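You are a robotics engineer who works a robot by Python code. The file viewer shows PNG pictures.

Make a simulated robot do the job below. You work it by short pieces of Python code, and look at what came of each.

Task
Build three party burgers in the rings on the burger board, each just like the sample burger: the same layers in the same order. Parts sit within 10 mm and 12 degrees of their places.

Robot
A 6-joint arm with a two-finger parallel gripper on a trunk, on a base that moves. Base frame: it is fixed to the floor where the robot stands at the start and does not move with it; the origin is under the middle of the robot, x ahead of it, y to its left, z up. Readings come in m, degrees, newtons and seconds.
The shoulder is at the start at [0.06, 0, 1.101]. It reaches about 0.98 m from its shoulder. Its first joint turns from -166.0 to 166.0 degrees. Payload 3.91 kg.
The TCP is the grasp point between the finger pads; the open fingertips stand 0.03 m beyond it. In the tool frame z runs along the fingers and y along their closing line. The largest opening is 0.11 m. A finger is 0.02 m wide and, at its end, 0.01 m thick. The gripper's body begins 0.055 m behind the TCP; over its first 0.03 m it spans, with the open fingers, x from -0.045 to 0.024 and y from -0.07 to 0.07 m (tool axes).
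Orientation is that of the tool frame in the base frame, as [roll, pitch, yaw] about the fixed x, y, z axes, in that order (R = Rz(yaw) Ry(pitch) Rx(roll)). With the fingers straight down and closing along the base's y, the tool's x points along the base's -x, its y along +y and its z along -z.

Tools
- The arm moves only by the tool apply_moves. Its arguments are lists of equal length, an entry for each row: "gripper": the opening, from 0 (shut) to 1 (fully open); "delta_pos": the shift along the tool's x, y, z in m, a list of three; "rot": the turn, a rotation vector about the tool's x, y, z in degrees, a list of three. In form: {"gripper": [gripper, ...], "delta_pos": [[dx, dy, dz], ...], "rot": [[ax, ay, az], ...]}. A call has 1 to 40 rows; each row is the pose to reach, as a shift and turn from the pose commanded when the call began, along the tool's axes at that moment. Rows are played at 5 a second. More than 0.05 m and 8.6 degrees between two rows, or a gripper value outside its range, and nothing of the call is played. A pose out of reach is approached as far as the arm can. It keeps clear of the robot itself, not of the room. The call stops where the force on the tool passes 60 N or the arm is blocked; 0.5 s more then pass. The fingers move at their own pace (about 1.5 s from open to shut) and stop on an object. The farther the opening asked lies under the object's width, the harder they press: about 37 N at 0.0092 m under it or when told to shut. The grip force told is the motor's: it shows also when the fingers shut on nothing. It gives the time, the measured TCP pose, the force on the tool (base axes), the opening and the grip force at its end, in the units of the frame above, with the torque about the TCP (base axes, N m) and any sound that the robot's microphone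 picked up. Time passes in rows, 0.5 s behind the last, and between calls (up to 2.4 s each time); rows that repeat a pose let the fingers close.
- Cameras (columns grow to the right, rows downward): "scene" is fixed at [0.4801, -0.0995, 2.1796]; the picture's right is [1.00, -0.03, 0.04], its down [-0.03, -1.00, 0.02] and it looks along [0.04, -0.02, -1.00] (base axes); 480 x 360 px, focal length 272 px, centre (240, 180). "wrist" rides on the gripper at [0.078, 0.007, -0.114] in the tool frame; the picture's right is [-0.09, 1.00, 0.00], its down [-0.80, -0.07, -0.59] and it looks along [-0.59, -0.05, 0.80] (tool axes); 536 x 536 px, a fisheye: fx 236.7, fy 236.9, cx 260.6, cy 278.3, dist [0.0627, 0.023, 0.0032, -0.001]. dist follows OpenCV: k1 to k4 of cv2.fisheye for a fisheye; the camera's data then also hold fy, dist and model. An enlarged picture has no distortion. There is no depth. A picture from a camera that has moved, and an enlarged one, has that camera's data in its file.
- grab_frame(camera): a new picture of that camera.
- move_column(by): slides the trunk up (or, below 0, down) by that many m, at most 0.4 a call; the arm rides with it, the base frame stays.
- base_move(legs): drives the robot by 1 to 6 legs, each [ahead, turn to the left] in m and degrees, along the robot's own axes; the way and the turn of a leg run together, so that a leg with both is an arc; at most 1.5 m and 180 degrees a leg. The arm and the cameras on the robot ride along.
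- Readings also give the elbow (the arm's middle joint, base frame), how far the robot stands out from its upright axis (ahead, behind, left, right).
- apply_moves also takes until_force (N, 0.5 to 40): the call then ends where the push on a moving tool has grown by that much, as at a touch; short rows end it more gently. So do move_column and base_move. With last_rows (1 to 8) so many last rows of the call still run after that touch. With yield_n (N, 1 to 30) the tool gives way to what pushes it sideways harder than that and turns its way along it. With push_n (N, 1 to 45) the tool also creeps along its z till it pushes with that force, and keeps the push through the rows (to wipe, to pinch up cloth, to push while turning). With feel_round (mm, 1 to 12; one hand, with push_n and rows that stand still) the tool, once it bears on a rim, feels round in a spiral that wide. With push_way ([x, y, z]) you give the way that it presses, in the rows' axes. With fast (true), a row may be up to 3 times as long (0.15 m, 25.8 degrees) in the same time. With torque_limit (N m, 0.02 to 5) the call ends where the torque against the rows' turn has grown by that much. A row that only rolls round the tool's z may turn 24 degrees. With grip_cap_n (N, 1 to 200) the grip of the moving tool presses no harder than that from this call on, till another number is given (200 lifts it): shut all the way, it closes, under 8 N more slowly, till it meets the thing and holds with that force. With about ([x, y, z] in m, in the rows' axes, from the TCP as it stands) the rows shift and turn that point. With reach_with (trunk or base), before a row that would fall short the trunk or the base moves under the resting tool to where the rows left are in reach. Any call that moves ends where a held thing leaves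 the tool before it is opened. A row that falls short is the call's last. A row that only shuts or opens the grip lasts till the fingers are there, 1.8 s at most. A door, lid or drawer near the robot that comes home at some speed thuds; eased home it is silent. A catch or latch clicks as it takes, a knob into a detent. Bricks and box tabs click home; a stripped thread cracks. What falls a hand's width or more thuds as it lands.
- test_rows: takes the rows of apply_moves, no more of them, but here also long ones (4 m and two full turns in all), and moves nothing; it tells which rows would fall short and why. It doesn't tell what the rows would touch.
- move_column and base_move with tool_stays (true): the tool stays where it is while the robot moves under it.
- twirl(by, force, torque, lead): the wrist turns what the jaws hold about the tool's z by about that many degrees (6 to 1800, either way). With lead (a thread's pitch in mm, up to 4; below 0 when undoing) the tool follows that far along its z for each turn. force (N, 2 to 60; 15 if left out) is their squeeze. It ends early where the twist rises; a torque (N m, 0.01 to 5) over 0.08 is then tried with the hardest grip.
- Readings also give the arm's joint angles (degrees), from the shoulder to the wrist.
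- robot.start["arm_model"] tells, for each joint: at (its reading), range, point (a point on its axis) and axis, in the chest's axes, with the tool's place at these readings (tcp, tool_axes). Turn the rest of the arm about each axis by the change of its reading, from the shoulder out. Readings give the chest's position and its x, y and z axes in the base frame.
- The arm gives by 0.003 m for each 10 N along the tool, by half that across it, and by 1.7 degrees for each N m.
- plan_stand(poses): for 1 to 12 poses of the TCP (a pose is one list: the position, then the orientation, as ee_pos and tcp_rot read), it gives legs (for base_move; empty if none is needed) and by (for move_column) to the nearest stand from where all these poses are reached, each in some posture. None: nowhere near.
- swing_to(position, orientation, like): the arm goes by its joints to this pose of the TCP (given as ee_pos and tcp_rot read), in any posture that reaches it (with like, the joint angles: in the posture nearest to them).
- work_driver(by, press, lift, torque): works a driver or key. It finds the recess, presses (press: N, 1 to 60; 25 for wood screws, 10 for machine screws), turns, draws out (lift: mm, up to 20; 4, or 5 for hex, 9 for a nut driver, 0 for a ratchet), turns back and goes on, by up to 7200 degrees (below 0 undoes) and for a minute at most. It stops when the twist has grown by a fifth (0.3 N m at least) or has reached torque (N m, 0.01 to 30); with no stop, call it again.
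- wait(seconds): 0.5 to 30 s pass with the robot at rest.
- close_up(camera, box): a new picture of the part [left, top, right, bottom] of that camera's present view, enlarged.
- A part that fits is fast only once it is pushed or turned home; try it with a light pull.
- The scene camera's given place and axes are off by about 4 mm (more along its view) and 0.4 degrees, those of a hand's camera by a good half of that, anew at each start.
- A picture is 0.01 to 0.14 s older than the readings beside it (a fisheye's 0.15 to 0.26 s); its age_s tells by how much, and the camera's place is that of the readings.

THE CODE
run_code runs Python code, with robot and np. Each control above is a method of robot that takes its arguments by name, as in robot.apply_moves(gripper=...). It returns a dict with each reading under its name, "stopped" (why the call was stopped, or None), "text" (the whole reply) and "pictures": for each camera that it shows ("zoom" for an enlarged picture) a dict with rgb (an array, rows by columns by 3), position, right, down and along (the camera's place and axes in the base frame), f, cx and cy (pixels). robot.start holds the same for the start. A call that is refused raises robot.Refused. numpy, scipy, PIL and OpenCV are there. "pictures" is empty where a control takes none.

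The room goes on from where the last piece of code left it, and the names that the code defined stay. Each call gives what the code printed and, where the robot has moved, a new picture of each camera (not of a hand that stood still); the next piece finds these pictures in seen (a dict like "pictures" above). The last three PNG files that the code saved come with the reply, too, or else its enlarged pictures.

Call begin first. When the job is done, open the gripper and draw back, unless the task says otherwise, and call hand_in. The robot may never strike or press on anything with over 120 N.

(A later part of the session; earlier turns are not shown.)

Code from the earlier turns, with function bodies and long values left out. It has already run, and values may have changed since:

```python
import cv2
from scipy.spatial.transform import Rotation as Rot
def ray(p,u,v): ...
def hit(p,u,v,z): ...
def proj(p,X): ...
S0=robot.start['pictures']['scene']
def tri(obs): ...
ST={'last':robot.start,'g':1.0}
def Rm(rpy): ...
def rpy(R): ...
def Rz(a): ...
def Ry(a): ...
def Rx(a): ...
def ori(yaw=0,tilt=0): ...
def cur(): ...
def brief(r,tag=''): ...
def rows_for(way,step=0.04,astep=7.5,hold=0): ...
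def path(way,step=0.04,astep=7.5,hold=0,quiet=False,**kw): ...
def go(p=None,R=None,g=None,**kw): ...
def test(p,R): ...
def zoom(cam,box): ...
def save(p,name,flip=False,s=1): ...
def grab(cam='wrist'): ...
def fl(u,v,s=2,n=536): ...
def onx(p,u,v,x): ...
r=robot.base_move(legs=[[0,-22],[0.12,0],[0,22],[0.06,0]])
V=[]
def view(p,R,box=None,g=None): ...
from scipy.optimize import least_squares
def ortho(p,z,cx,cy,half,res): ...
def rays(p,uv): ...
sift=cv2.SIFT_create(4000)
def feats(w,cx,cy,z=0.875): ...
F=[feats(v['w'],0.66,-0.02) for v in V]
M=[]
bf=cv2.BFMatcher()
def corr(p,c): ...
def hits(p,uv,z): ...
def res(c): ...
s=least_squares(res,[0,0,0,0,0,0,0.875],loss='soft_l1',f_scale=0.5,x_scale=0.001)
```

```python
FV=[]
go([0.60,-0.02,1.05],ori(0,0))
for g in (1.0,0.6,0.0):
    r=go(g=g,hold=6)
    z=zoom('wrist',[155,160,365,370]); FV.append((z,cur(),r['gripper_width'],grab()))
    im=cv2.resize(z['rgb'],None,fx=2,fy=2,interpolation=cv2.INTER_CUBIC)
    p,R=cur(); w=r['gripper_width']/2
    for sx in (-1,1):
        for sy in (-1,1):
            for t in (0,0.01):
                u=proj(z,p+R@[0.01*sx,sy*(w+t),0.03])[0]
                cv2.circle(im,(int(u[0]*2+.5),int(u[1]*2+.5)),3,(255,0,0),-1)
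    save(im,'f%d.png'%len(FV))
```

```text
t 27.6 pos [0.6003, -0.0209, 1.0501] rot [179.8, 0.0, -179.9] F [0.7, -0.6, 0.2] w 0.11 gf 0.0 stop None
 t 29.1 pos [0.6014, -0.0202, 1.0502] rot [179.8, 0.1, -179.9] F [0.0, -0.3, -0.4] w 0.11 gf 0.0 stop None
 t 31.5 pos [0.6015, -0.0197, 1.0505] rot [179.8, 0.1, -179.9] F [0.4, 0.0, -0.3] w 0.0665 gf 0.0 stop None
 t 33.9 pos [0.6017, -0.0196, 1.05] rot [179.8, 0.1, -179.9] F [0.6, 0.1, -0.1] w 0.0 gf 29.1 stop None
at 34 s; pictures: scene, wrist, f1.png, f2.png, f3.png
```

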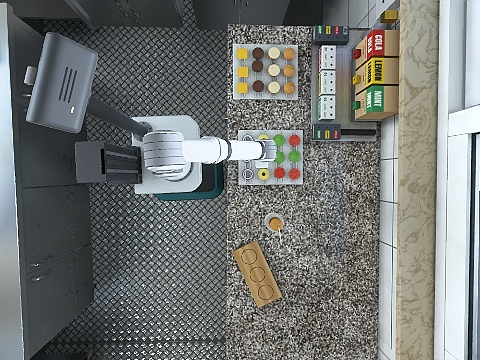

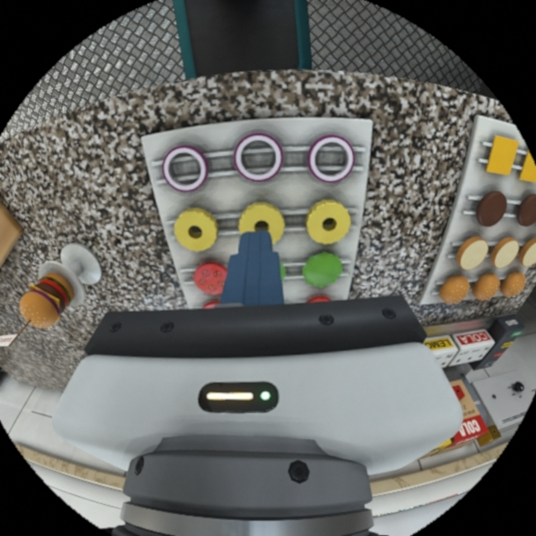

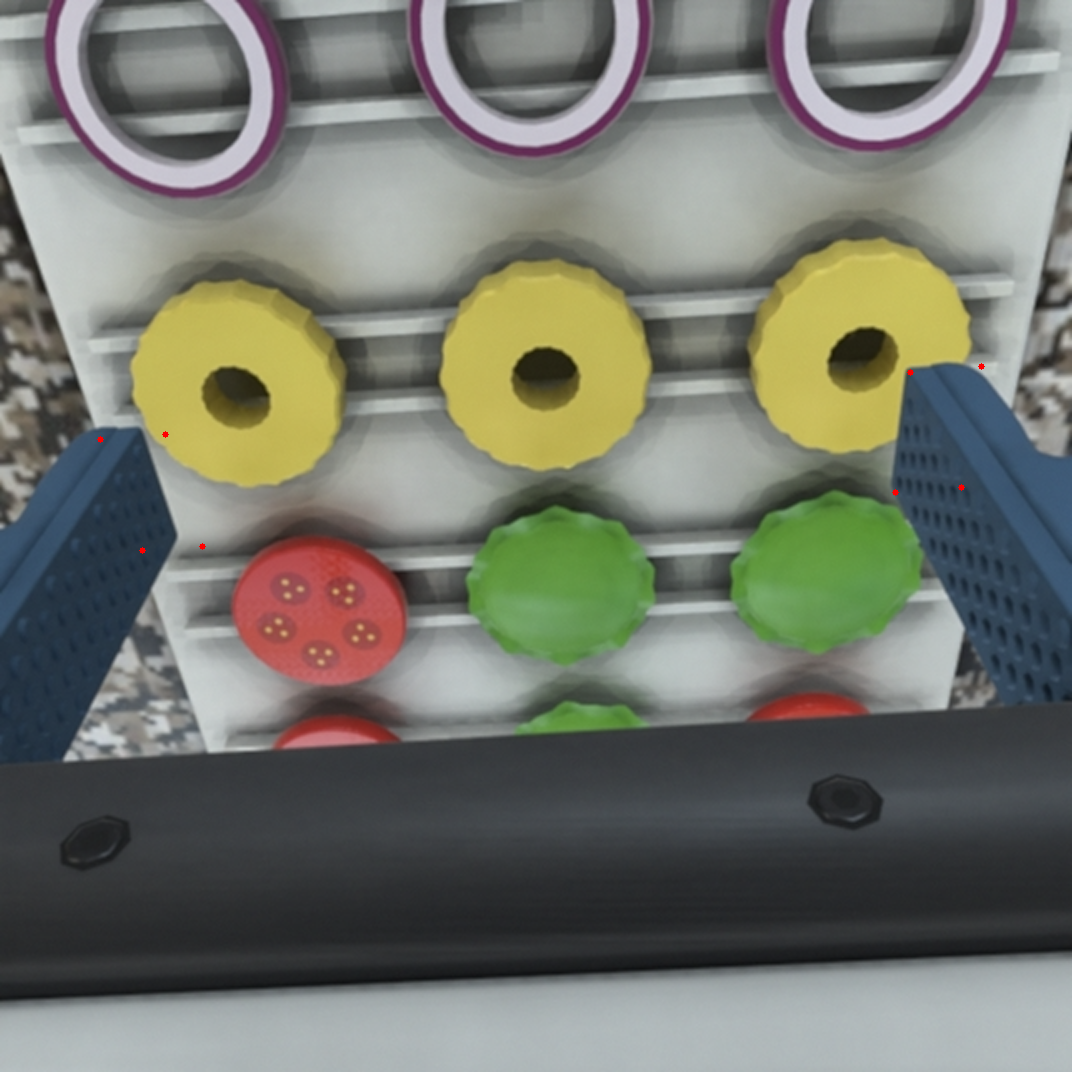

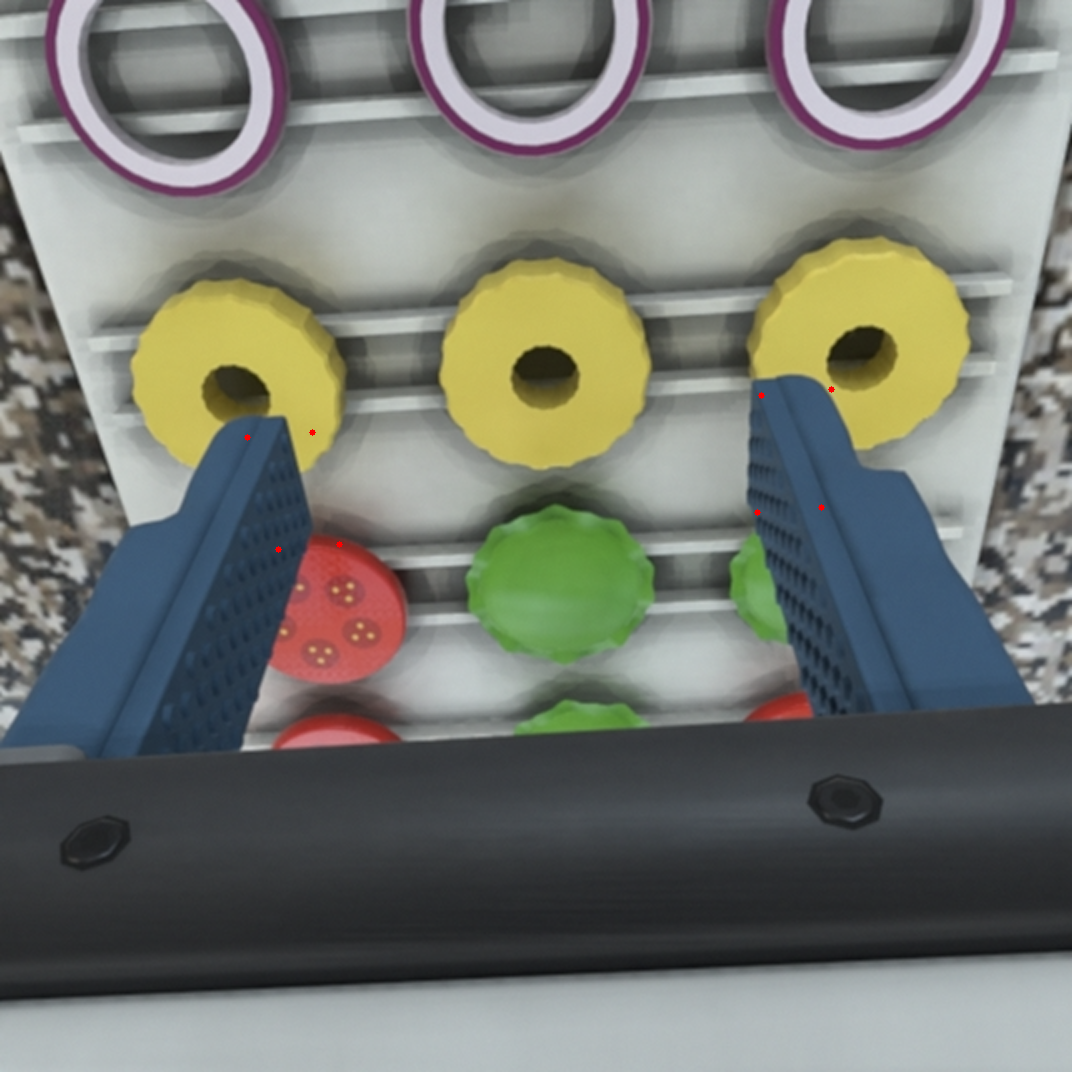

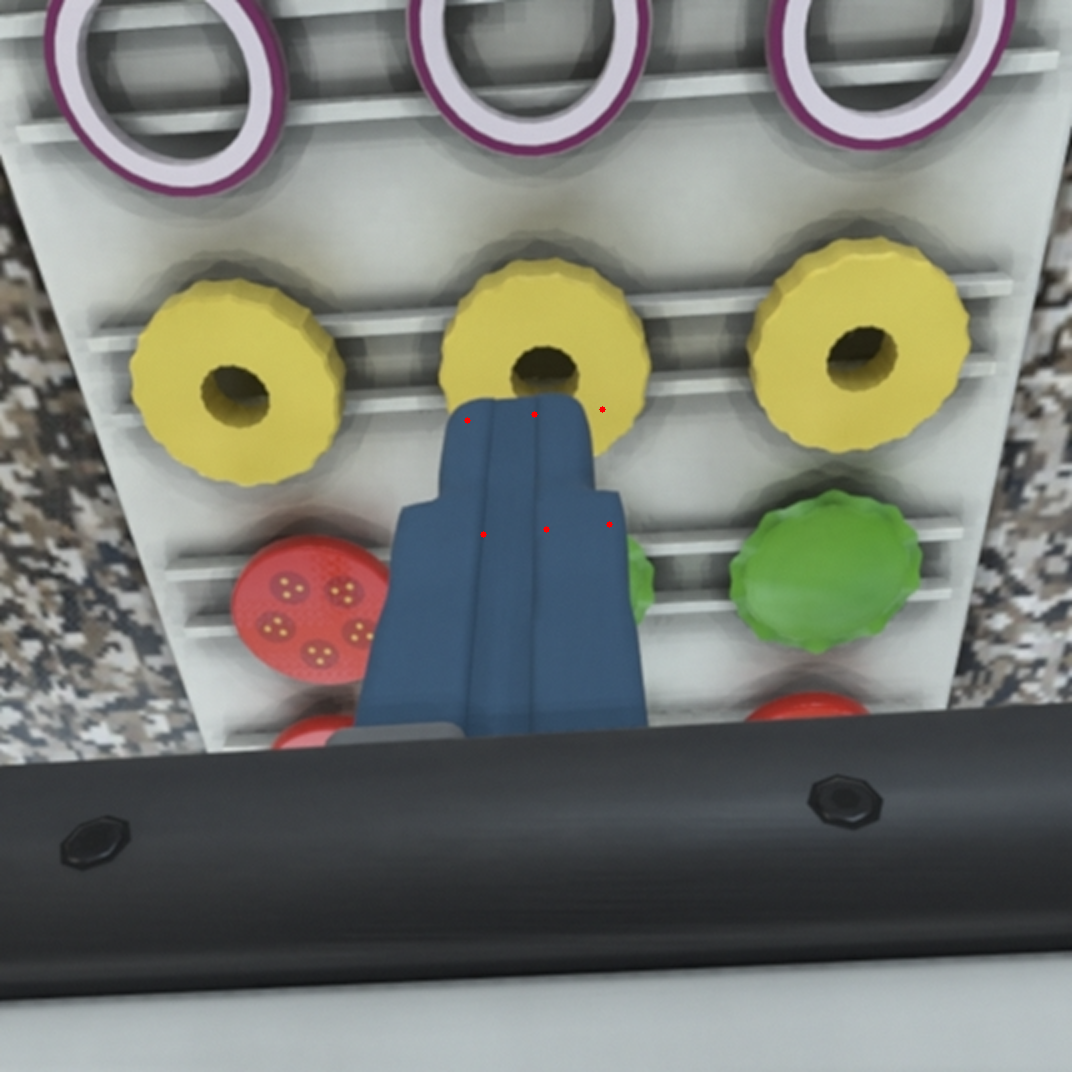

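```python
r=robot.grab_frame(camera='wrist'); print(r.keys()); print(r['text'])
st=robot.start; p0=np.array(st['ee_pos']);R0=Rm(st['tcp_rot']); w=st['pictures']['wrist']
CT=dict(position=R0.T@(w['position']-p0),right=R0.T@w['right'],down=R0.T@w['down'],along=R0.T@w['along']); print(CT)
def intool(z): 
    q=dict(z); q.update(CT); return q
def s2(u,v): return ((u-.5)/2,(v-.5)/2)
obs=[([.01,-.055,.03],(141,428)),([.01,.055,.03],(906,369)),([-.01,-.055,.03],(177,537)),([-.01,.055,.03],(893,480)),
     ([.01,-.033,.03],(285,416)),([.01,.033,.03],(753,380)),([-.01,-.033,.03],(313,527)),([-.01,.033,.03],(747,495)),([.01,0,.03],(513,397))]
OP=np.array([o[0] for o in obs]);OU=np.array([s2(*o[1]) for o in obs])
def pert(p,e):
    q=dict(p); Rr=Rot.from_rotvec(e[3:]).as_matrix(); q['position']=p['position']+e[:3]
    for k in('right','down','along'): q[k]=Rr@p[k]
    return q
def res(c):
    E=c[9:].reshape(-1,6)
    ws=[pert(corr(v['w'],c),E[i]) for i,v in enumerate(V)]
    O=OP.copy(); O[:,0]*=1+c[7]; O[:,2]+=c[8]
    f=(proj(corr(intool(FV[0][0]),c),O)-OU).ravel()/1.0
    return np.concatenate([f]+[(hits(ws[i],a,c[6])-hits(ws[j],b,c[6]))[:,:2].ravel()*1000/2 for i,j,a,b in M]+[c[:3]/0.002,c[3:6]/0.004,(E/[.0007,.0007,.0007,.002,.002,.002]).ravel(),[c[7]/0.1,c[8]/0.0007]])
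s=least_squares(res,[0,0,0,0,0,0,0.875,0,0]+[0]*6*len(V),loss='soft_l1',f_scale=1.0,x_scale=0.001)
print(s.x[:3]*1000,np.degrees(s.x[3:6]),s.x[6:9],np.median(abs(s.fun))*2); print(s.fun[:18]); E=s.x[9:].reshape(-1,6); print(E[:,:3]*1000,np.degrees(E[:,3:]))
CC=s.x[:6].copy()
```

```text
dict_keys(['stopped', 'text', 'taken', 'pictures'])
taken
{'position': array([ 0.0781,  0.0052, -0.115 ]), 'right': array([-0.087 ,  0.9962, -0.0009]), 'down': array([-0.8015, -0.0706, -0.5937]), 'along': array([-0.5915, -0.0509,  0.8046])}
[ 4.7516 -0.4977  5.5371] [-0.0699 -0.2341 -0.1797] [ 0.8833 -0.065  -0.0001] 0.10740642715456605
[-0.618   0.0042  0.843  -0.7314 -0.0702 -0.3331  0.0254  2.0736  1.7546
  0.1476 -1.9274  0.0108  1.4438 -0.3983 -0.7462 -0.0509  1.5366  0.6877]
[[-0.3828 -0.2422 -0.2765]
 [ 1.6239  0.1804 -0.1648]
 [-0.2323 -0.5044 -0.0414]
 [-0.5766  1.1973  0.0947]
 [ 0.4175 -0.1438  0.4279]] [[ 0.0111  0.0356 -0.0504]
 [ 0.099  -0.1086 -0.018 ]
 [-0.0665  0.0687 -0.1919]
 [ 0.1376  0.0893  0.1574]
 [-0.0763 -0.1412  0.0095]]
at 34 s; pictures: none, as the robot has not moved
```

```python
L=[(v['w'],v['pose']) for v in V]+[(f[3],f[1]) for f in FV]+[(w,(p0,R0))]
A=[]
for w_,(p,R) in L:
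    a=R.T@(w_['position']-p); A.append(np.r_[a,R.T@w_['right'],R.T@w_['down'],R.T@w_['along']]); print(a*1000,R.T@w_['along'],w_['position'])
A=np.mean(A,0); print(A)
for f in FV: print(f[0]['position'],f[0]['along'],f[3]['position'],f[3]['along'])
```

```text
[  78.5263    7.1279 -114.9143] [-0.5926 -0.0531  0.8038] [ 0.6227 -0.0107  1.1927]
[  76.4284    7.0335 -115.2464] [-0.5932 -0.0498  0.8035] [ 0.6543 -0.0957  1.1943]
[  76.6953    6.5761 -114.033 ] [-0.5946 -0.0531  0.8022] [ 0.6022 -0.0695  1.1928]
[  75.9318    6.0053 -113.5783] [-0.5924 -0.052   0.804 ] [0.6688 0.0569 1.193 ]
[  77.9978    7.9929 -115.7865] [-0.5913 -0.0519  0.8046] [ 0.5086 -0.0126  1.1016]
[  78.4886    7.6354 -114.0112] [-0.5928 -0.0544  0.8036] [ 0.5227 -0.0131  1.1641]
[  79.6901    7.0364 -113.7154] [-0.5915 -0.0534  0.8045] [ 0.5216 -0.0132  1.1641]
[  79.79      7.0369 -113.8156] [-0.5913 -0.0534  0.8047] [ 0.5217 -0.0131  1.1637]
[  78.1    5.2 -115. ] [-0.5915 -0.0509  0.8046] [ 0.2631 -0.3307  1.2649]
[ 0.078   0.0068 -0.1145 -0.0882  0.9961  0.     -0.8008 -0.0709 -0.5947
 -0.5924 -0.0525  0.8039]
[ 0.5227 -0.0131  1.1641] [ 0.5943 -0.0506 -0.8027] [ 0.5227 -0.0131  1.1641] [ 0.5943 -0.0506 -0.8027]
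[ 0.5216 -0.0132  1.1641] [ 0.593  -0.0496 -0.8036] [ 0.5216 -0.0132  1.1641] [ 0.593  -0.0496 -0.8036]
[ 0.5217 -0.0131  1.1637] [ 0.5928 -0.0496 -0.8038] [ 0.5217 -0.0131  1.1637] [ 0.5928 -0.0496 -0.8038]
at 34 s; pictures: none, as the robot has not moved
```

```python
CT=dict(position=np.array([0.078,0.0068,-0.1143]),right=A[3:6],down=A[6:9],along=A[9:12])
s=least_squares(res,[0,0,0,0,0,0,0.875,0,0]+[0]*6*len(V),loss='soft_l1',f_scale=1.0,x_scale=0.001)
print(s.x[:3]*1000,np.degrees(s.x[3:6]),s.x[6:9]); print(s.fun[:18]); CC=s.x[:6].copy()
path([([0.55,-0.215,1.03],ori(0,0),0),([0.55,-0.215,0.93],None,0)],hold=2)
r=go([0.55,-0.215,0.895],step=0.001,until_force=2.0)
r=robot.wait(seconds=0.6); print(r['text']); ST['last']=r
```

```text
[ 3.3189 -0.2353  5.0308] [-0.0529 -0.1848 -0.185 ] [ 0.884  -0.0646 -0.    ]
[-0.8473  0.0741  0.6222 -0.7997 -0.2313 -0.2837 -0.1629  2.0228  1.4974
  0.1931 -2.1809 -0.0264  1.2521 -0.3666 -0.9556 -0.0791  1.2643  0.6936]
 t 36.6 pos [0.5525, -0.2153, 0.9283] rot [179.8, 0.1, -179.9] F [-0.3, 0.8, 0.2] w 0.0 gf 28.6 stop None
NOTE: clock: 41.2
ee_pos: [0.5496, -0.2153, 0.9089]
tcp_rot: [179.9, 0.1, -179.8]
force: [0.7, -0.5, -0.1]
wrist_torque: [-0.02, -0.02, 0.01]
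gripper_width: 0.0
grip_force: 29.0
joint angles: [29.7, 24.4, 0.0, 135.6, 0.5, 20.0, -28.8]
elbow: [0.4071, -0.1375, 1.4496]
joints allow a turn about the tool's z of: [200.0, -140.0]
trunk travel left (down, up): [-0.526, 0.084]
robot x, y, heading: [0.1719, -0.0455, 1.6]
stands out: [0.432, 0.26, 0.263, 0.263]
chest position: [0.1724, -0.0443, 1.1014]
chest axes: [[0.9997, 0.0236, -0.0001], [-0.0236, 0.9997, 0.0], [0.0001, 0.0, 1.0]]
stopped in row 21: the force on the tool changed by as much as was asked; the commanded pose now lies on the row's line, as far along as the tool got
 t 41.2 pos [0.5496, -0.2153, 0.9089] rot [179.9, 0.1, -179.8] F [0.7, -0.5, -0.1] w 0.0 gf 29.0 stop stopped in row 21: the force on the tool changed by as much as was asked; the commanded pose now lies on the row's line, as far along as the tool got
clock: 41.8
ee_pos: [0.5496, -0.2153, 0.9089]
tcp_rot: [179.9, 0.1, -179.8]
force: [0.2, -0.5, 0.7]
mean force: [0.38, -0.18, 0.32]
wrist_torque: [-0.01, 0.0, 0.01]
gripper_width: 0.0
grip_force: 28.5
joint angles: [29.7, 24.4, 0.0, 135.6, 0.5, 20.0, -28.8]
elbow: [0.4071, -0.1375, 1.4496]
trunk travel left (down, up): [-0.526, 0.084]
robot x, y, heading: [0.1719, -0.0455, 1.6]
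stands out: [0.432, 0.26, 0.263, 0.263]
chest position: [0.1724, -0.0443, 1.1014]
chest axes: [[0.9997, 0.0236, -0.0001], [-0.0236, 0.9997, 0.0], [0.0001, 0.0, 1.0]]
at 42 s; pictures: scene, wrist
```

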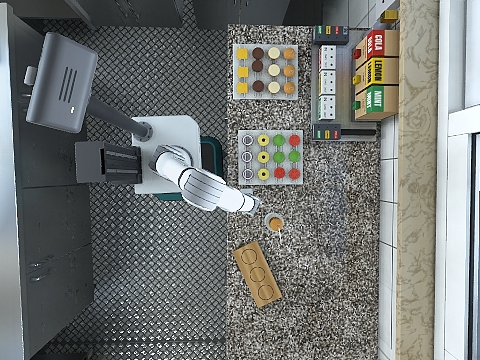

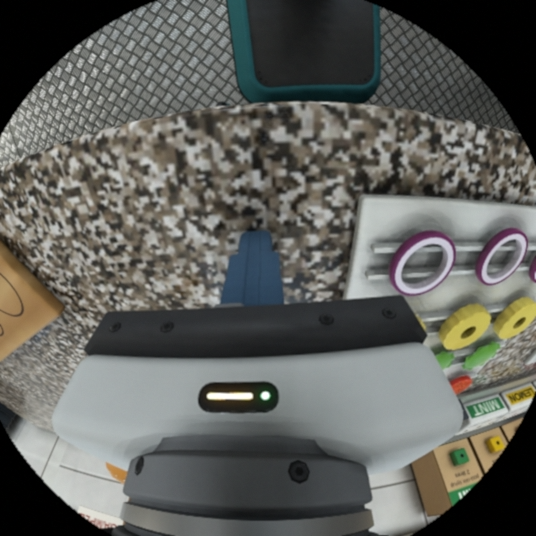

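```python
print(ST['cmd'][0])
for i in range(4):
    p=ST['cmd'][0]-[0,0,0.001]
    r=go(p,hold=4,quiet=True); print(p[2],r['ee_pos'],r.get('mean force'))
    if r.get('mean force',r['force'])[2]>5: break
V.append(dict(w=grab(),pose=cur(),z=None))
go([0.55,-0.215,1.0])
```

```text
[ 0.5496 -0.2153  0.9089]
0.9079 [0.5496, -0.2153, 0.9089] [0.06, 0.41, 3.15]
0.9069 [0.5496, -0.2153, 0.9089] [-0.16, 0.21, 3.83]
0.9059 [0.5496, -0.2153, 0.9089] [-0.48, 0.44, 6.51]
 t 46.2 pos [0.5508, -0.2178, 1.0022] rot [179.9, 0.1, -179.8] F [0.1, 0.4, -0.3] w 0.0 gf 29.2 stop None
at 46 s; pictures: scene, wrist
```

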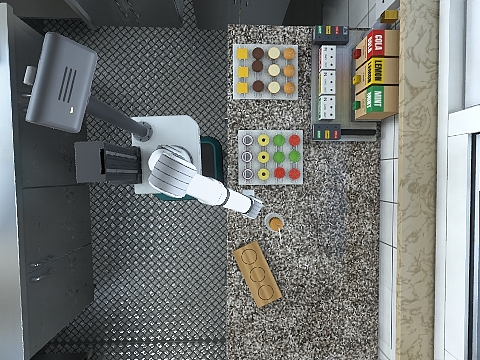

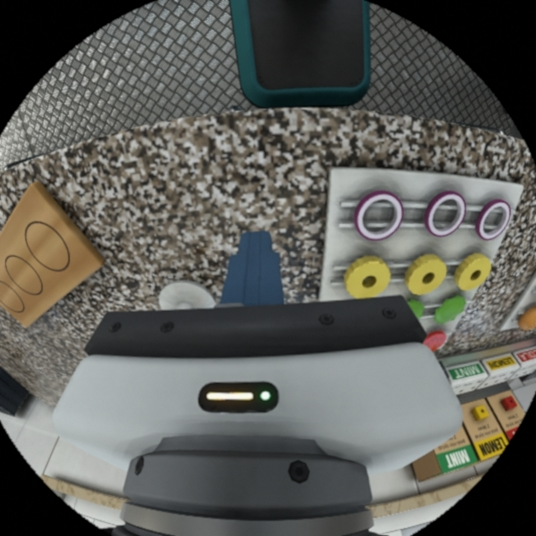

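```python
V.append(dict(w=seen['wrist'],pose=cur(),z=None))
go([0.53,-0.25,1.08],g=0.65)
go([0.53,-0.50,1.08])
B=[]
B.append(view([0.62,-0.57,1.04],ori(0,0),[130,40,390,300]))
B.append(view([0.60,-0.60,1.04],ori(-66,0),[130,40,390,300]))
B.append(view([0.57,-0.60,1.04],ori(-130,0),[130,40,390,300]))
print(ST['last']['text'])
save(B[0]['z'],'a.png');save(B[1]['z'],'b.png')
```

```text
NOTE: clock: 47.3
ee_pos: [0.5324, -0.2522, 1.0825]
tcp_rot: [179.9, 0.1, -179.9]
force: [0.0, -0.3, 0.9]
wrist_torque: [0.02, 0.01, 0.0]
gripper_width: 0.0709
grip_force: 1.2
joint angles: [36.3, 3.0, 0.0, 127.3, 0.2, 49.6, -35.1]
elbow: [0.2802, -0.0774, 1.4995]
joints allow a turn about the tool's z of: [200.0, -130.0]
trunk travel left (down, up): [-0.526, 0.084]
robot x, y, heading: [0.1719, -0.0455, 1.6]
stands out: [0.414, 0.26, 0.263, 0.274]
chest position: [0.1728, -0.0443, 1.1014]
chest axes: [[0.9997, 0.0236, -0.0004], [-0.0236, 0.9997, 0.0], [0.0004, 0.0, 1.0]]
 t 47.3 pos [0.5324, -0.2522, 1.0825] rot [179.9, 0.1, -179.9] F [0.0, -0.3, 0.9] w 0.0709 gf 1.2 stop None
 t 49.1 pos [0.5283, -0.4977, 1.0785] rot [179.8, 0.2, 180.0] F [0.3, 0.3, 0.0] w 0.071 gf 0.0 stop None
NOTE: clock: 50.7
ee_pos: [0.6203, -0.5651, 1.0423]
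tcp_rot: [179.9, 0.1, 180.0]
force: [-0.6, -0.4, -0.3]
mean force: [0.4, -0.24, 0.12]
wrist_torque: [-0.02, -0.01, -0.02]
gripper_width: 0.071
grip_force: 0.0
joint angles: [54.8, 42.7, 0.0, 72.2, 0.2, 65.0, -53.5]
elbow: [0.4093, -0.2858, 1.368]
joints allow a turn about the tool's z of: [220.0, -120.0]
trunk travel left (down, up): [-0.526, 0.084]
robot x, y, heading: [0.1719, -0.0455, 1.6]
stands out: [0.49, 0.26, 0.263, 0.588]
chest position: [0.1726, -0.0445, 1.1014]
chest axes: [[0.9997, 0.0237, -0.0003], [-0.0237, 0.9997, 0.0002], [0.0003, -0.0002, 1.0]]
 t 50.7 pos [0.6203, -0.5651, 1.0423] rot [179.9, 0.1, 180.0] F [-0.6, -0.4, -0.3] w 0.071 gf 0.0 stop None
NOTE: clock: 53.1
ee_pos: [0.5995, -0.6035, 1.0369]
tcp_rot: [179.9, 0.1, 113.9]
force: [-0.6, -1.0, 0.6]
mean force: [0.06, 0.2, -0.28]
wrist_torque: [0.0, 0.05, -0.01]
gripper_width: 0.071
grip_force: 0.1
joint angles: [58.1, 46.1, 0.0, 66.9, 0.1, 66.9, 9.4]
elbow: [0.4042, -0.3075, 1.3515]
joints allow a turn about the tool's z of: [160.0, -180.0]
trunk travel left (down, up): [-0.526, 0.084]
robot x, y, heading: [0.1719, -0.0455, 1.6]
stands out: [0.475, 0.26, 0.263, 0.623]
chest position: [0.1724, -0.0444, 1.1014]
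chest axes: [[0.9997, 0.0237, -0.0001], [-0.0237, 0.9997, 0.0001], [0.0001, -0.0001, 1.0]]
 t 53.1 pos [0.5995, -0.6035, 1.0369] rot [179.9, 0.1, 113.9] F [-0.6, -1.0, 0.6] w 0.071 gf 0.1 stop None
 t 55.6 pos [0.569, -0.5994, 1.0408] rot [180.0, 0.1, 49.9] F [0.3, 0.3, 0.5] w 0.071 gf 0.2 stop None
clock: 55.6
ee_pos: [0.569, -0.5994, 1.0408]
tcp_rot: [180.0, 0.1, 49.9]
force: [0.3, 0.3, 0.5]
mean force: [-0.26, -0.12, 0.25]
wrist_torque: [-0.02, 0.01, -0.02]
gripper_width: 0.071
grip_force: 0.2
joint angles: [60.0, 42.8, 0.0, 72.5, 0.0, 64.6, 71.5]
elbow: [0.3852, -0.2986, 1.3677]
joints allow a turn about the tool's z of: [100.0, -240.0]
trunk travel left (down, up): [-0.526, 0.084]
robot x, y, heading: [0.1719, -0.0455, 1.6]
stands out: [0.467, 0.26, 0.263, 0.619]
chest position: [0.1724, -0.0443, 1.1014]
chest axes: [[0.9997, 0.0237, -0.0001], [-0.0237, 0.9997, 0.0], [0.0001, 0.0, 1.0]]
at 56 s; pictures: scene, wrist, a.png, b.png
```

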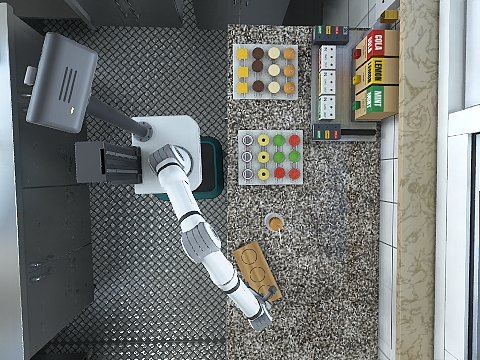

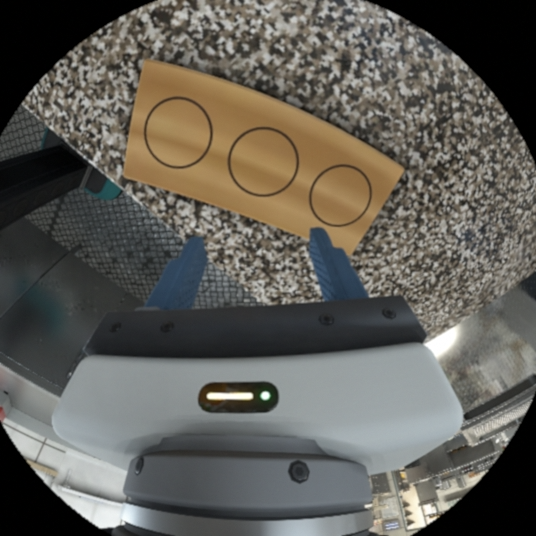

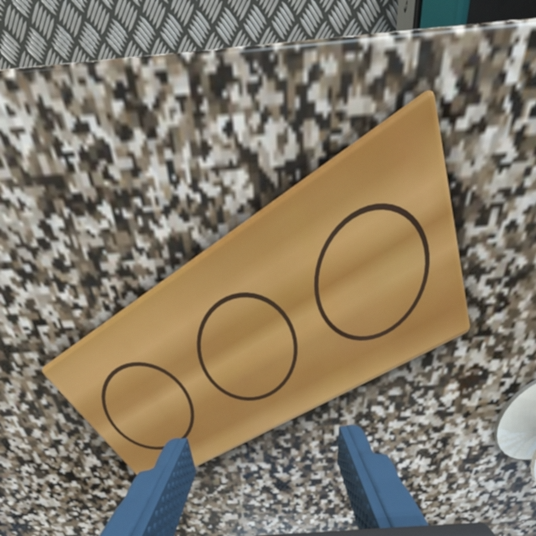

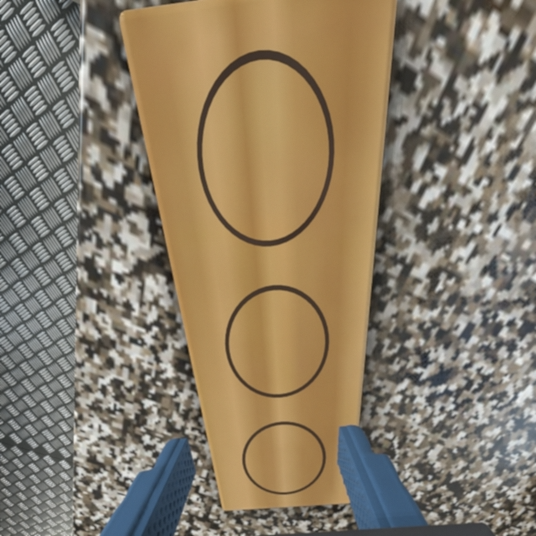

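```python
def path(way,step=0.04,astep=7.5,hold=0,quiet=False,K=0.35,**kw):
    start=ST['cmd']
    rows,end=rows_for(way,step,astep,hold)
    r=robot.apply_moves(**rows,**kw); ST['last']=r; ST['g']=rows['gripper'][-1]
    p,R=cur(); e=p-end[0]
    if r['stopped']:
        d=end[0]-start[0]
        if len(way)==1 and np.linalg.norm(d)>1e-6 and 'as was asked' in r['stopped']:
            d/=np.linalg.norm(d); q=start[0]+d*((p-start[0])@d); ST['cmd']=(q,end[1])
        else:
            ST['cmd']=(p,R); print('NOTE:',r['text'])
    elif np.linalg.norm(e)>0.008:
        print('NOTE far:',e,r['text']); ST['cmd']=(p,R)
    else:
        k=K if hold>0 else 0
        rv=Rot.from_matrix(R@end[1].T).as_rotvec()
        ST['cmd']=(end[0]+k*e,Rot.from_rotvec(rv*k*0.6).as_matrix()@end[1])
    if not quiet: print('t',r['clock'],'pos',r['ee_pos'],'err mm',np.round(e*1000,1),'rot',r['tcp_rot'],'F',r.get('mean force',r['force']),'w',r['gripper_width'],'gf',r['grip_force'],'stop',r['stopped'] and r['stopped'][:50], [ (k,v) for k,v in r.items() if 'sound' in k or 'heard' in k])
    return r
go([0.54,-0.5,1.08],ori(-40,0),hold=1)
go([0.54,-0.1,1.08],ori(0,0),hold=1)
T2=[]
T2.append(view([0.66,0.25,1.08],ori(60,0),[130,40,390,300]))
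T2.append(view([0.66,0.39,1.08],ori(0,0),[130,40,390,300]))
save(T2[0]['w'],'a.png');save(T2[1]['z'],'b.png',s=1.5)
```

```text
t 58.4 pos [0.538, -0.4986, 1.0796] err mm [-2.   1.4 -0.4] rot [-179.9, 0.3, 139.9] F [0.1, -0.5, -0.3] w 0.071 gf 0.1 stop None []
t 61.0 pos [0.5364, -0.1013, 1.0811] err mm [-3.6 -1.3  1.1] rot [180.0, 0.1, -180.0] F [0.3, 0.2, -0.7] w 0.071 gf 0.2 stop None []
t 63.6 pos [0.6629, 0.2492, 1.0783] err mm [ 2.9 -0.8 -1.7] rot [179.6, 0.1, -120.0] F [0.33, 0.98, 0.04] w 0.071 gf 0.0 stop None []
t 66.1 pos [0.6609, 0.3922, 1.0804] err mm [0.9 2.2 0.4] rot [180.0, -0.2, 179.8] F [-0.54, 0.16, -0.05] w 0.071 gf 0.0 stop None []
at 66 s; pictures: scene, wrist, a.png, b.png
```

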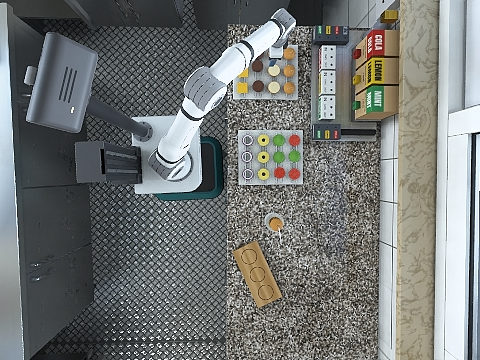

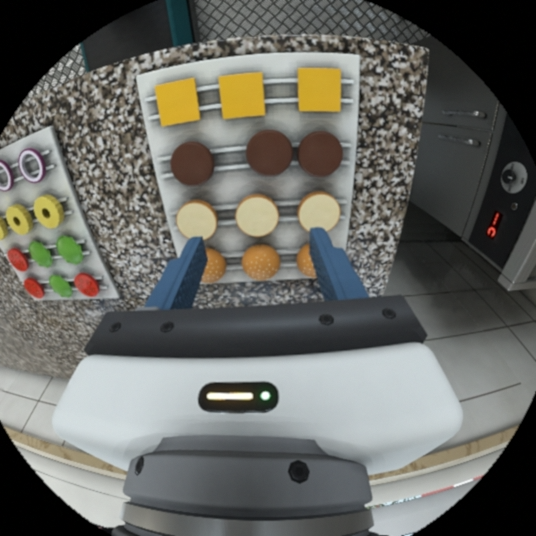

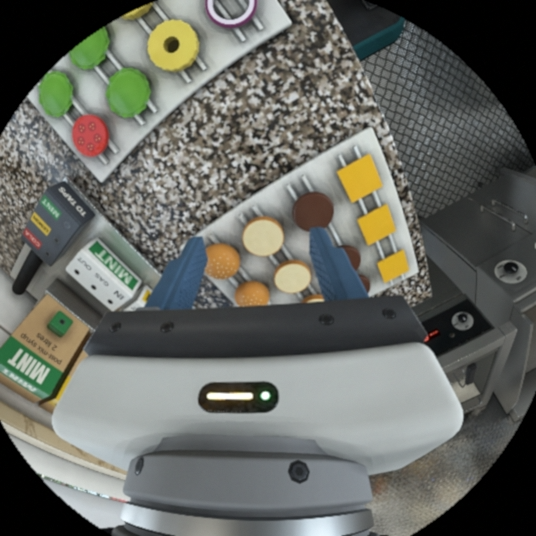

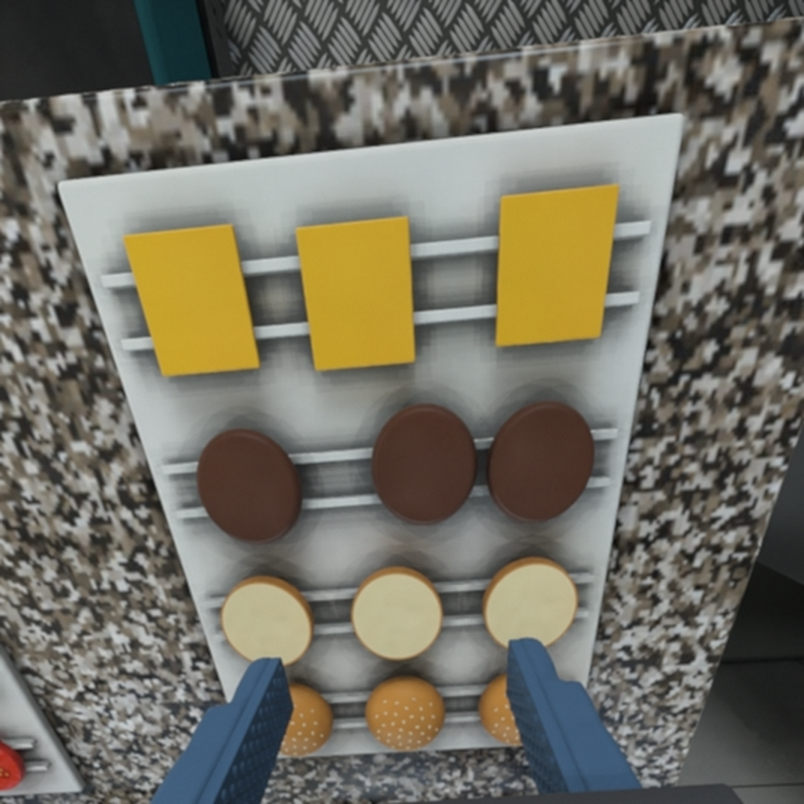

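```python
T2.append(view([0.70,0.39,1.08],ori(90,0),[130,40,390,300]))
T2.append(view([0.64,0.39,1.03],ori(0,30),[130,40,390,300]))
save(T2[2]['w'],'a.png');save(T2[3]['z'],'b.png',s=1.5)
z=zoom('scene',[295,10,415,150]);save(z,'c.png',s=2)
```

```text
t 69.4 pos [0.7016, 0.3906, 1.0806] err mm [1.6 0.6 0.6] rot [-180.0, -0.1, -90.1] F [0.16, 0.43, 0.19] w 0.071 gf 0.1 stop None []
t 72.7 pos [0.6405, 0.3919, 1.0306] err mm [0.5 1.9 0.6] rot [179.9, 30.2, 180.0] F [0.1, 0.3, 0.09] w 0.071 gf 0.0 stop None []
at 73 s; pictures: scene, wrist, a.png, b.png, c.png
```

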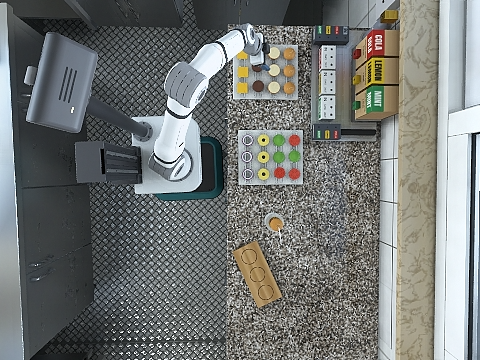

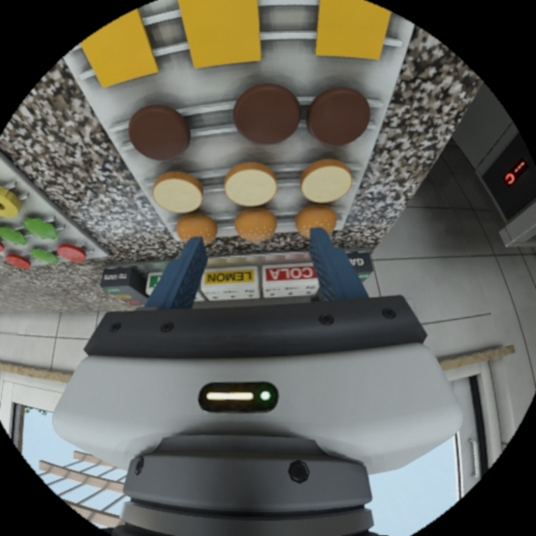

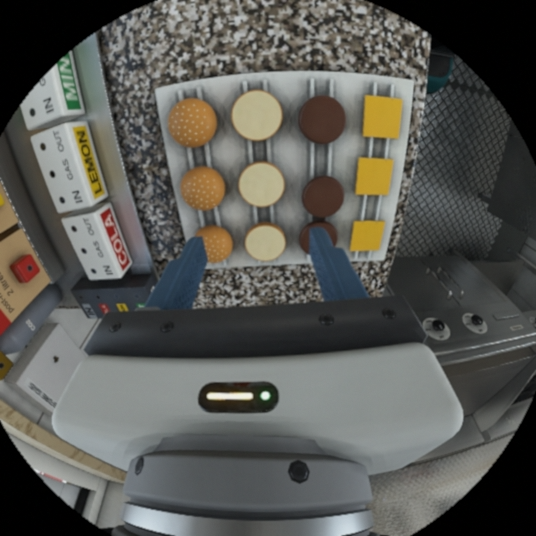

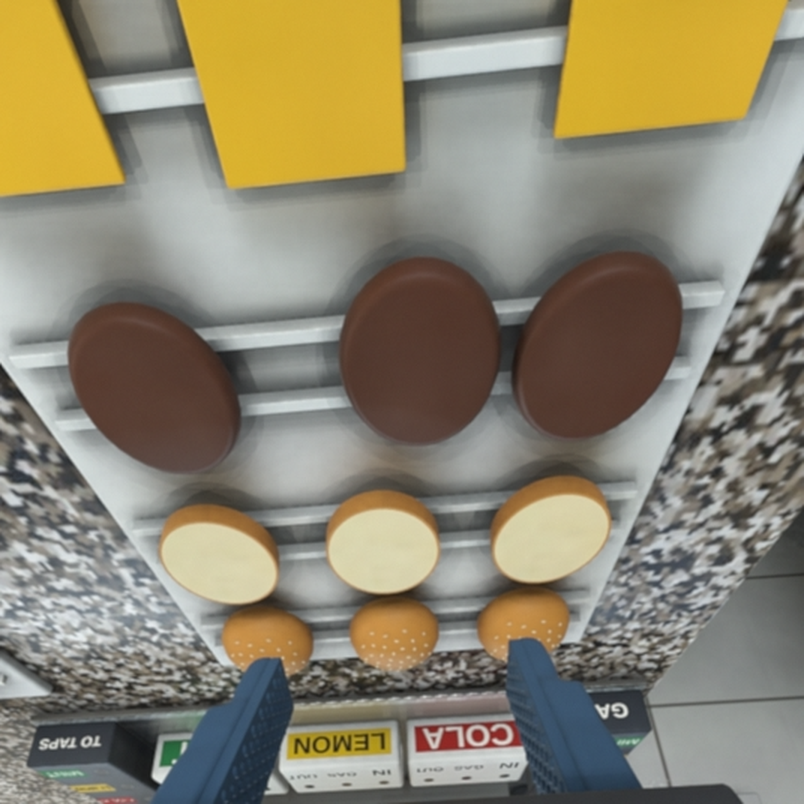

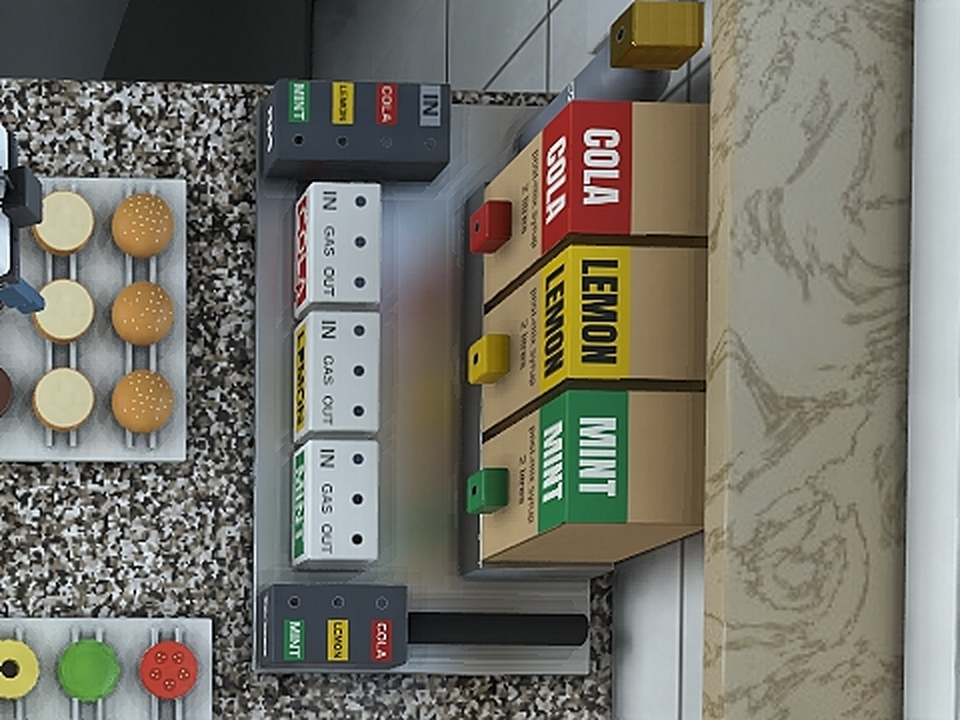

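```python
ZC=0.8795
def feats(w,cx,cy,z=ZC):
    im,uv,(xs,ys)=ortho(corr(w,CC),z,cx,cy,0.28,0.001)
    X,Y=np.meshgrid(xs,ys)
    m=(uv[...,1]<228)&(np.hypot(uv[...,0]-261,uv[...,1]-278)<255)&(X>0.475)&(X<0.85)&(Y<0.59)
    m&=~((X>0.50)&(X<0.85)&(Y>-0.17)&(Y<0.14))&~((X>0.48)&(Y>0.23)&(Y<0.54))
    u=(X-0.598)*0.4-(Y+0.578)*0.917; v=(X-0.598)*0.917+(Y+0.578)*0.4
    m&=~((abs(u)<0.165)&(abs(v)<0.08))
    k,d=sift.detectAndCompute(cv2.cvtColor(im,cv2.COLOR_RGB2GRAY),m.astype(np.uint8))
    P=np.array([[xs[0]+a.pt[0]*0.001,ys[0]-a.pt[1]*0.001,z] for a in k])
    return P,proj(corr(w,CC),P),d
F=[feats(v['w'],0.66,v['pose'][0][1]) for v in V]
M=[];rng=np.random.default_rng(0)
for i in range(len(V)):
    for j in range(i+1,len(V)):
        ms=[a for a,b in bf.knnMatch(F[i][2],F[j][2],k=2) if a.distance<0.72*b.distance and np.linalg.norm(F[i][0][a.queryIdx]-F[j][0][a.trainIdx])<0.012]
        if len(ms)>8:
            ms=[ms[k] for k in rng.permutation(len(ms))[:80]]
            a=[m.queryIdx for m in ms];b=[m.trainIdx for m in ms]
            M.append((i,j,F[i][1][a],F[j][1][b]))
print([(i,j,len(a)) for i,j,a,b in M])
def res2(c): return np.r_[res(c),(c[6]-ZC)/0.0004]
s=least_squares(res2,list(CC)+[ZC,0,0]+[0]*6*len(V),loss='soft_l1',f_scale=1.5,x_scale=0.001,max_nfev=40)
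print(s.x[:3]*1000,np.degrees(s.x[3:6]),s.x[6:9],np.median(abs(s.fun))*2); print(s.fun[:18]); E=s.x[9:].reshape(-1,6); print(np.c_[E[:,:3]*1000,np.degrees(E[:,3:])].round(2))
CC=s.x[:6].copy()
for i,v in enumerate(V):
    v['wc']=pert(corr(v['w'],CC),E[i]); v['zc']=pert(corr(v['z'],CC),E[i]) if v['z'] else None
```

```text
[(0, 1, 80), (0, 2, 80), (0, 3, 80), (0, 4, 80), (0, 6, 62), (0, 10, 80), (0, 11, 80), (0, 12, 67), (0, 13, 80), (1, 2, 80), (1, 3, 44), (1, 4, 80), (1, 5, 60), (1, 6, 80), (2, 3, 80), (2, 4, 80), (2, 5, 30), (2, 6, 76), (2, 10, 80), (2, 11, 80), (3, 4, 78), (3, 6, 35), (3, 10, 80), (3, 11, 76), (3, 13, 45), (4, 6, 32), (4, 10, 80), (4, 11, 80), (4, 12, 46), (4, 13, 80), (5, 6, 80), (5, 7, 43), (5, 9, 45), (6, 7, 80), (6, 9, 80), (7, 8, 80), (7, 9, 80), (8, 9, 80), (10, 11, 80), (10, 12, 80), (10, 13, 80), (11, 12, 43), (11, 13, 80), (12, 13, 65)]
[3.4749 0.7715 2.6056] [-0.0384 -0.2029 -0.2597] [ 0.8794 -0.0542 -0.0015] 0.11800161149377875
[ 0.4148 -0.0553 -1.041  -0.2181  0.95   -0.2149 -1.7821  2.7611  2.1989
  0.2009 -3.2339  0.4078  1.8953 -0.1682 -1.9919  0.5208  1.1025  0.9118]
[[ 0.26  0.25 -0.11  0.    0.    0.  ]
 [ 1.12 -0.79  0.22 -0.02 -0.08  0.03]
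 [-0.76 -0.7   0.28 -0.12  0.12 -0.15]
 [ 0.53  0.88  0.26  0.12 -0.05  0.12]
 [-0.2  -0.08 -0.86 -0.04 -0.09  0.06]
 [-0.79  0.81  1.65  0.01  0.04  0.03]
 [ 0.39 -0.34 -5.46 -0.11 -0.04 -0.01]
 [-0.69  0.    0.36  0.05  0.04  0.09]
 [ 0.07  0.57  1.09  0.03 -0.05 -0.02]
 [ 0.46  0.19 -0.63  0.06 -0.02 -0.08]
 [-0.64 -0.47 -0.27 -0.07  0.12  0.03]
 [ 0.14  0.03  1.11 -0.04 -0.03 -0.07]
 [ 0.37 -0.78 -0.02 -0.09 -0.05  0.05]
 [-0.28  0.42 -0.45  0.03 -0.09 -0.03]]
at 73 s; pictures: none, as the robot has not moved
```

```python
def blob(p,X,kind,half=0.04,res=0.0004,show=False):
    im,uv,(xs,ys)=ortho(p,X[2],X[0],X[1],half,res)
    h=cv2.cvtColor(cv2.GaussianBlur(im,(0,0),1),cv2.COLOR_RGB2HSV).astype(int); H,S_,Vv=h[...,0],h[...,1],h[...,2]
    m={'bun':(H>8)&(H<35)&(S_>45),'top':(H>8)&(H<35)&(S_>70),'cheese':(H>14)&(H<35)&(S_>130),'patty':((H<14)|(H>172))&(S_>55)&(Vv<150),
       'lettuce':(H>38)&(H<70)&(S_>80),'tomato':((H<12)|(H>170))&(S_>90),'onion':(H>135)&(H<175)&(S_>70),'pine':(H>18)&(H<36)&(S_>90),'ring':(Vv<105)}[kind].astype(np.uint8)
    m=cv2.morphologyEx(m,cv2.MORPH_CLOSE,np.ones((3,3),np.uint8))
    cs,_=cv2.findContours(m,cv2.RETR_EXTERNAL,cv2.CHAIN_APPROX_NONE)
    n=im.shape[0]/2
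    cs=[c for c in cs if cv2.pointPolygonTest(cv2.convexHull(c),(n,n),False)>0]
    if not cs: return None
    c=max(cs,key=cv2.contourArea); hull=cv2.convexHull(c); mo=cv2.moments(hull)
    if mo['m00']<1: return None
    P=np.array([xs[0]+mo['m10']/mo['m00']*res,ys[0]-mo['m01']/mo['m00']*res,X[2]])
    rect=cv2.minAreaRect(hull)
    if show: cv2.drawContours(im,[hull],-1,(0,0,255),1)
    return dict(P=P,d=2*np.sqrt(mo['m00']/np.pi)*res,rect=(rect[1][0]*res,rect[1][1]*res,-rect[2]),im=im,solid=cv2.contourArea(c)/mo['m00'])
def visible(w,X,r=0.03):
    a=np.linspace(0,6.28,12);uv=proj(w,np.array(X)+np.c_[r*np.cos(a),r*np.sin(a),0*a])
    ok=np.hypot(uv[:,0]-261,uv[:,1]-278)<262
    ok&=(uv[:,1]<226)|((uv[:,0]>210)&(uv[:,0]<305)&(uv[:,1]<298))
    return ok.all()
def locate(kind,X,views,verbose=False):
    X=np.array(X,float)
    for it in range(3):
        ob=[];ds=[]
        for v in views:
            w=v['wc']
            if not visible(w,X): continue
            b=blob(w,X,kind)
            if b and 0.045<b['d']<0.08 and b['solid']>0.9: ob.append((w,*proj(w,b['P'])[0])); ds.append(b['d'])
        if len(ob)<2: print('few',kind,X,len(ob)); return X
        X,e=tri(ob)
    print(kind,X,len(ob),'err',np.round(np.array(e)*1000,1),'d',np.round(np.array(ds)*1000,1)); return X
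PARTS={}
lay=[('cheese',[(243,88),(243,71),(242,54)]),('patty',[(258.5,86),(258,66),(258,53)]),('bun',[(274,87),(274,70),(274,53)]),('top',[(289,88),(289,71),(289,54)]),
('onion',[(247.5,174),(247,157),(247.5,140)]),('pine',[(263.5,174),(263.5,157),(263.5,140)]),('lettuce',[(279,157),(294.5,156),(279,140)]),('tomato',[(279.5,173),(294.5,174),(294.5,140)])]
for k,l in lay:
    PARTS[k]=[locate(k,hit(S0,u,v,0.9)+[-0.002,-0.003,0],V[10:14] if v<100 else V[:5]) for u,v in l]
RING=[locate('ring',x,V[7:10]) for x in ([0.561,-0.495,0.889],[0.597,-0.578,0.889],[0.633,-0.661,0.889])]
```

```text
cheese [0.5473 0.3081 0.897 ] 3 err [0.1 0.1 0.1] d [54.3 54.1 54.2]
cheese [0.5516 0.3818 0.8958] 2 err [0.1 0.1] d [54.3 54.3]
few cheese [0.5497 0.4656 0.9   ] 1
patty [0.6215 0.3129 0.9019] 3 err [0.3 0.2 0.3] d [53.8 53.6 55. ]
patty [0.6191 0.4066 0.9035] 2 err [0. 0.] d [53.4 54.4]
patty [0.6233 0.4658 0.9039] 2 err [0.2 0.2] d [53.6 54.9]
bun [0.6957 0.3057 0.9074] 3 err [1.5 1.  2.5] d [60.8 58.2 67.8]
bun [0.6964 0.3847 0.9107] 3 err [1.3 1.  1. ] d [60.  58.4 67.7]
bun [0.6984 0.4611 0.9114] 2 err [0.3 0.3] d [59.5 68.8]
few top [0.7673 0.304  0.9   ] 1
top [0.7693 0.3829 0.9037] 3 err [0.6 0.4 0.4] d [60.  58.4 68.9]
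few top [0.7712 0.4632 0.9   ] 0
few onion [ 0.5604 -0.096   0.9   ] 0
few onion [ 0.5602 -0.0159  0.9   ] 1
few onion [0.5647 0.0638 0.9   ] 0
pine [ 0.637  -0.0994  0.904 ] 5 err [0.3 0.1 0.4 0.6 0. ] d [54.9 54.4 54.5 55.5 57.6]
pine [ 0.6387 -0.0196  0.9054] 5 err [0.2 0.2 0.2 0.3 0.2] d [54.  54.7 54.5 54.4 57.4]
pine [0.6403 0.0601 0.9045] 4 err [0.3 0.4 0.5 0.2] d [54.6 55.8 54.1 57.9]
lettuce [ 0.7125 -0.0211  0.8973] 5 err [0.1 0.4 0.1 0.4 0.2] d [57.4 57.7 57.3 57.3 57.4]
lettuce [ 0.787  -0.0179  0.8983] 4 err [0.2 0.5 0.4 0.2] d [56.3 57.  56.5 56.1]
lettuce [0.714  0.0588 0.8976] 3 err [0.1 0.2 0.1] d [57.1 57.1 57.5]
tomato [ 0.7139 -0.0951  0.9009] 3 err [0.2 0.2 0. ] d [54.6 54.6 55.1]
few tomato [ 0.7836 -0.102   0.9   ] 1
tomato [0.7883 0.0572 0.8996] 2 err [0.2 0.2] d [55.1 54.5]
few ring [ 0.561 -0.495  0.889] 0
ring [ 0.5987 -0.5778  0.8957] 3 err [0.  0.  0.1] d [73.8 74.  74.3]
few ring [ 0.633 -0.661  0.889] 0
at 73 s; pictures: none, as the robot has not moved
```

```python
def grid(im,ax,step=0.02):
    xs,ys=ax; im=im.copy(); res=xs[1]-xs[0]
    for x in np.arange(np.ceil(xs[0]/step)*step,xs[-1],step):
        u=int(round((x-xs[0])/res)); cv2.line(im,(u,0),(u,12),(255,0,0),1); cv2.putText(im,'%d'%round(x*1000),(u-12,24),0,0.38,(0,0,255),1)
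    for y in np.arange(np.ceil(ys[-1]/step)*step,ys[0],step):
        v=int(round((ys[0]-y)/res)); cv2.line(im,(0,v),(12,v),(255,0,0),1); cv2.putText(im,'%d'%round(y*1000),(14,v+4),0,0.38,(0,0,255),1)
    return im
def circ(im,ax,P,r,col=(0,0,255)):
    xs,ys=ax;res=xs[1]-xs[0]; cv2.circle(im,(int(round((P[0]-xs[0])/res*16)),int(round((ys[0]-P[1])/res*16))),int(r/res*16),col,1,cv2.LINE_AA,4)
im,_,ax=ortho(V[1]['wc'],0.899,0.675,-0.02,(0.17,0.15),0.00035); im=grid(im,ax)
for k in('onion','pine','lettuce','tomato'):
    for P in PARTS[k]: circ(im,ax,P,0.028)
save(im,'a.png')
im,_,ax=ortho(V[12]['wc'],0.899,0.66,0.385,(0.17,0.15),0.00035); im=grid(im,ax)
for k in('cheese','patty','bun','top'):
    for P in PARTS[k]: circ(im,ax,P,0.028)
save(im,'b.png')
im,_,ax=ortho(V[9]['wc'],0.895,0.6,-0.578,(0.14,0.17),0.0004); im=grid(im,ax)
for P in RING: circ(im,ax,P,0.036)
save(im,'c.png')
print('tray corner',tri([(V[0]['zc'],690/1.5,109/1.5),(V[4]['wc'],411,49),(V[1]['wc'],0,0)][:2]))
print('tray corner',tri([(V[0]['zc'],55/1.5,184/1.5),(V[4]['wc'],90,76),(V[1]['wc'],375,78)]))
print('rail end',tri([(V[0]['zc'],654/1.5,228/1.5),(V[4]['zc'],757/1.5,311/1.5)]))
```

```text
tray corner (array([0.5242, 0.1124, 0.8858]), [0.00026714843914219227, 0.00026714843914217535])
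tray corner (array([ 0.5186, -0.1451,  0.8879]), [0.001112386567103065, 0.0007696373083514464, 0.0018520835205406495])
rail end (array([0.5558, 0.1025, 0.895 ]), [0.00022771731257631545, 0.00022771731257629192])
at 73 s; pictures: a.png, b.png, c.png
```

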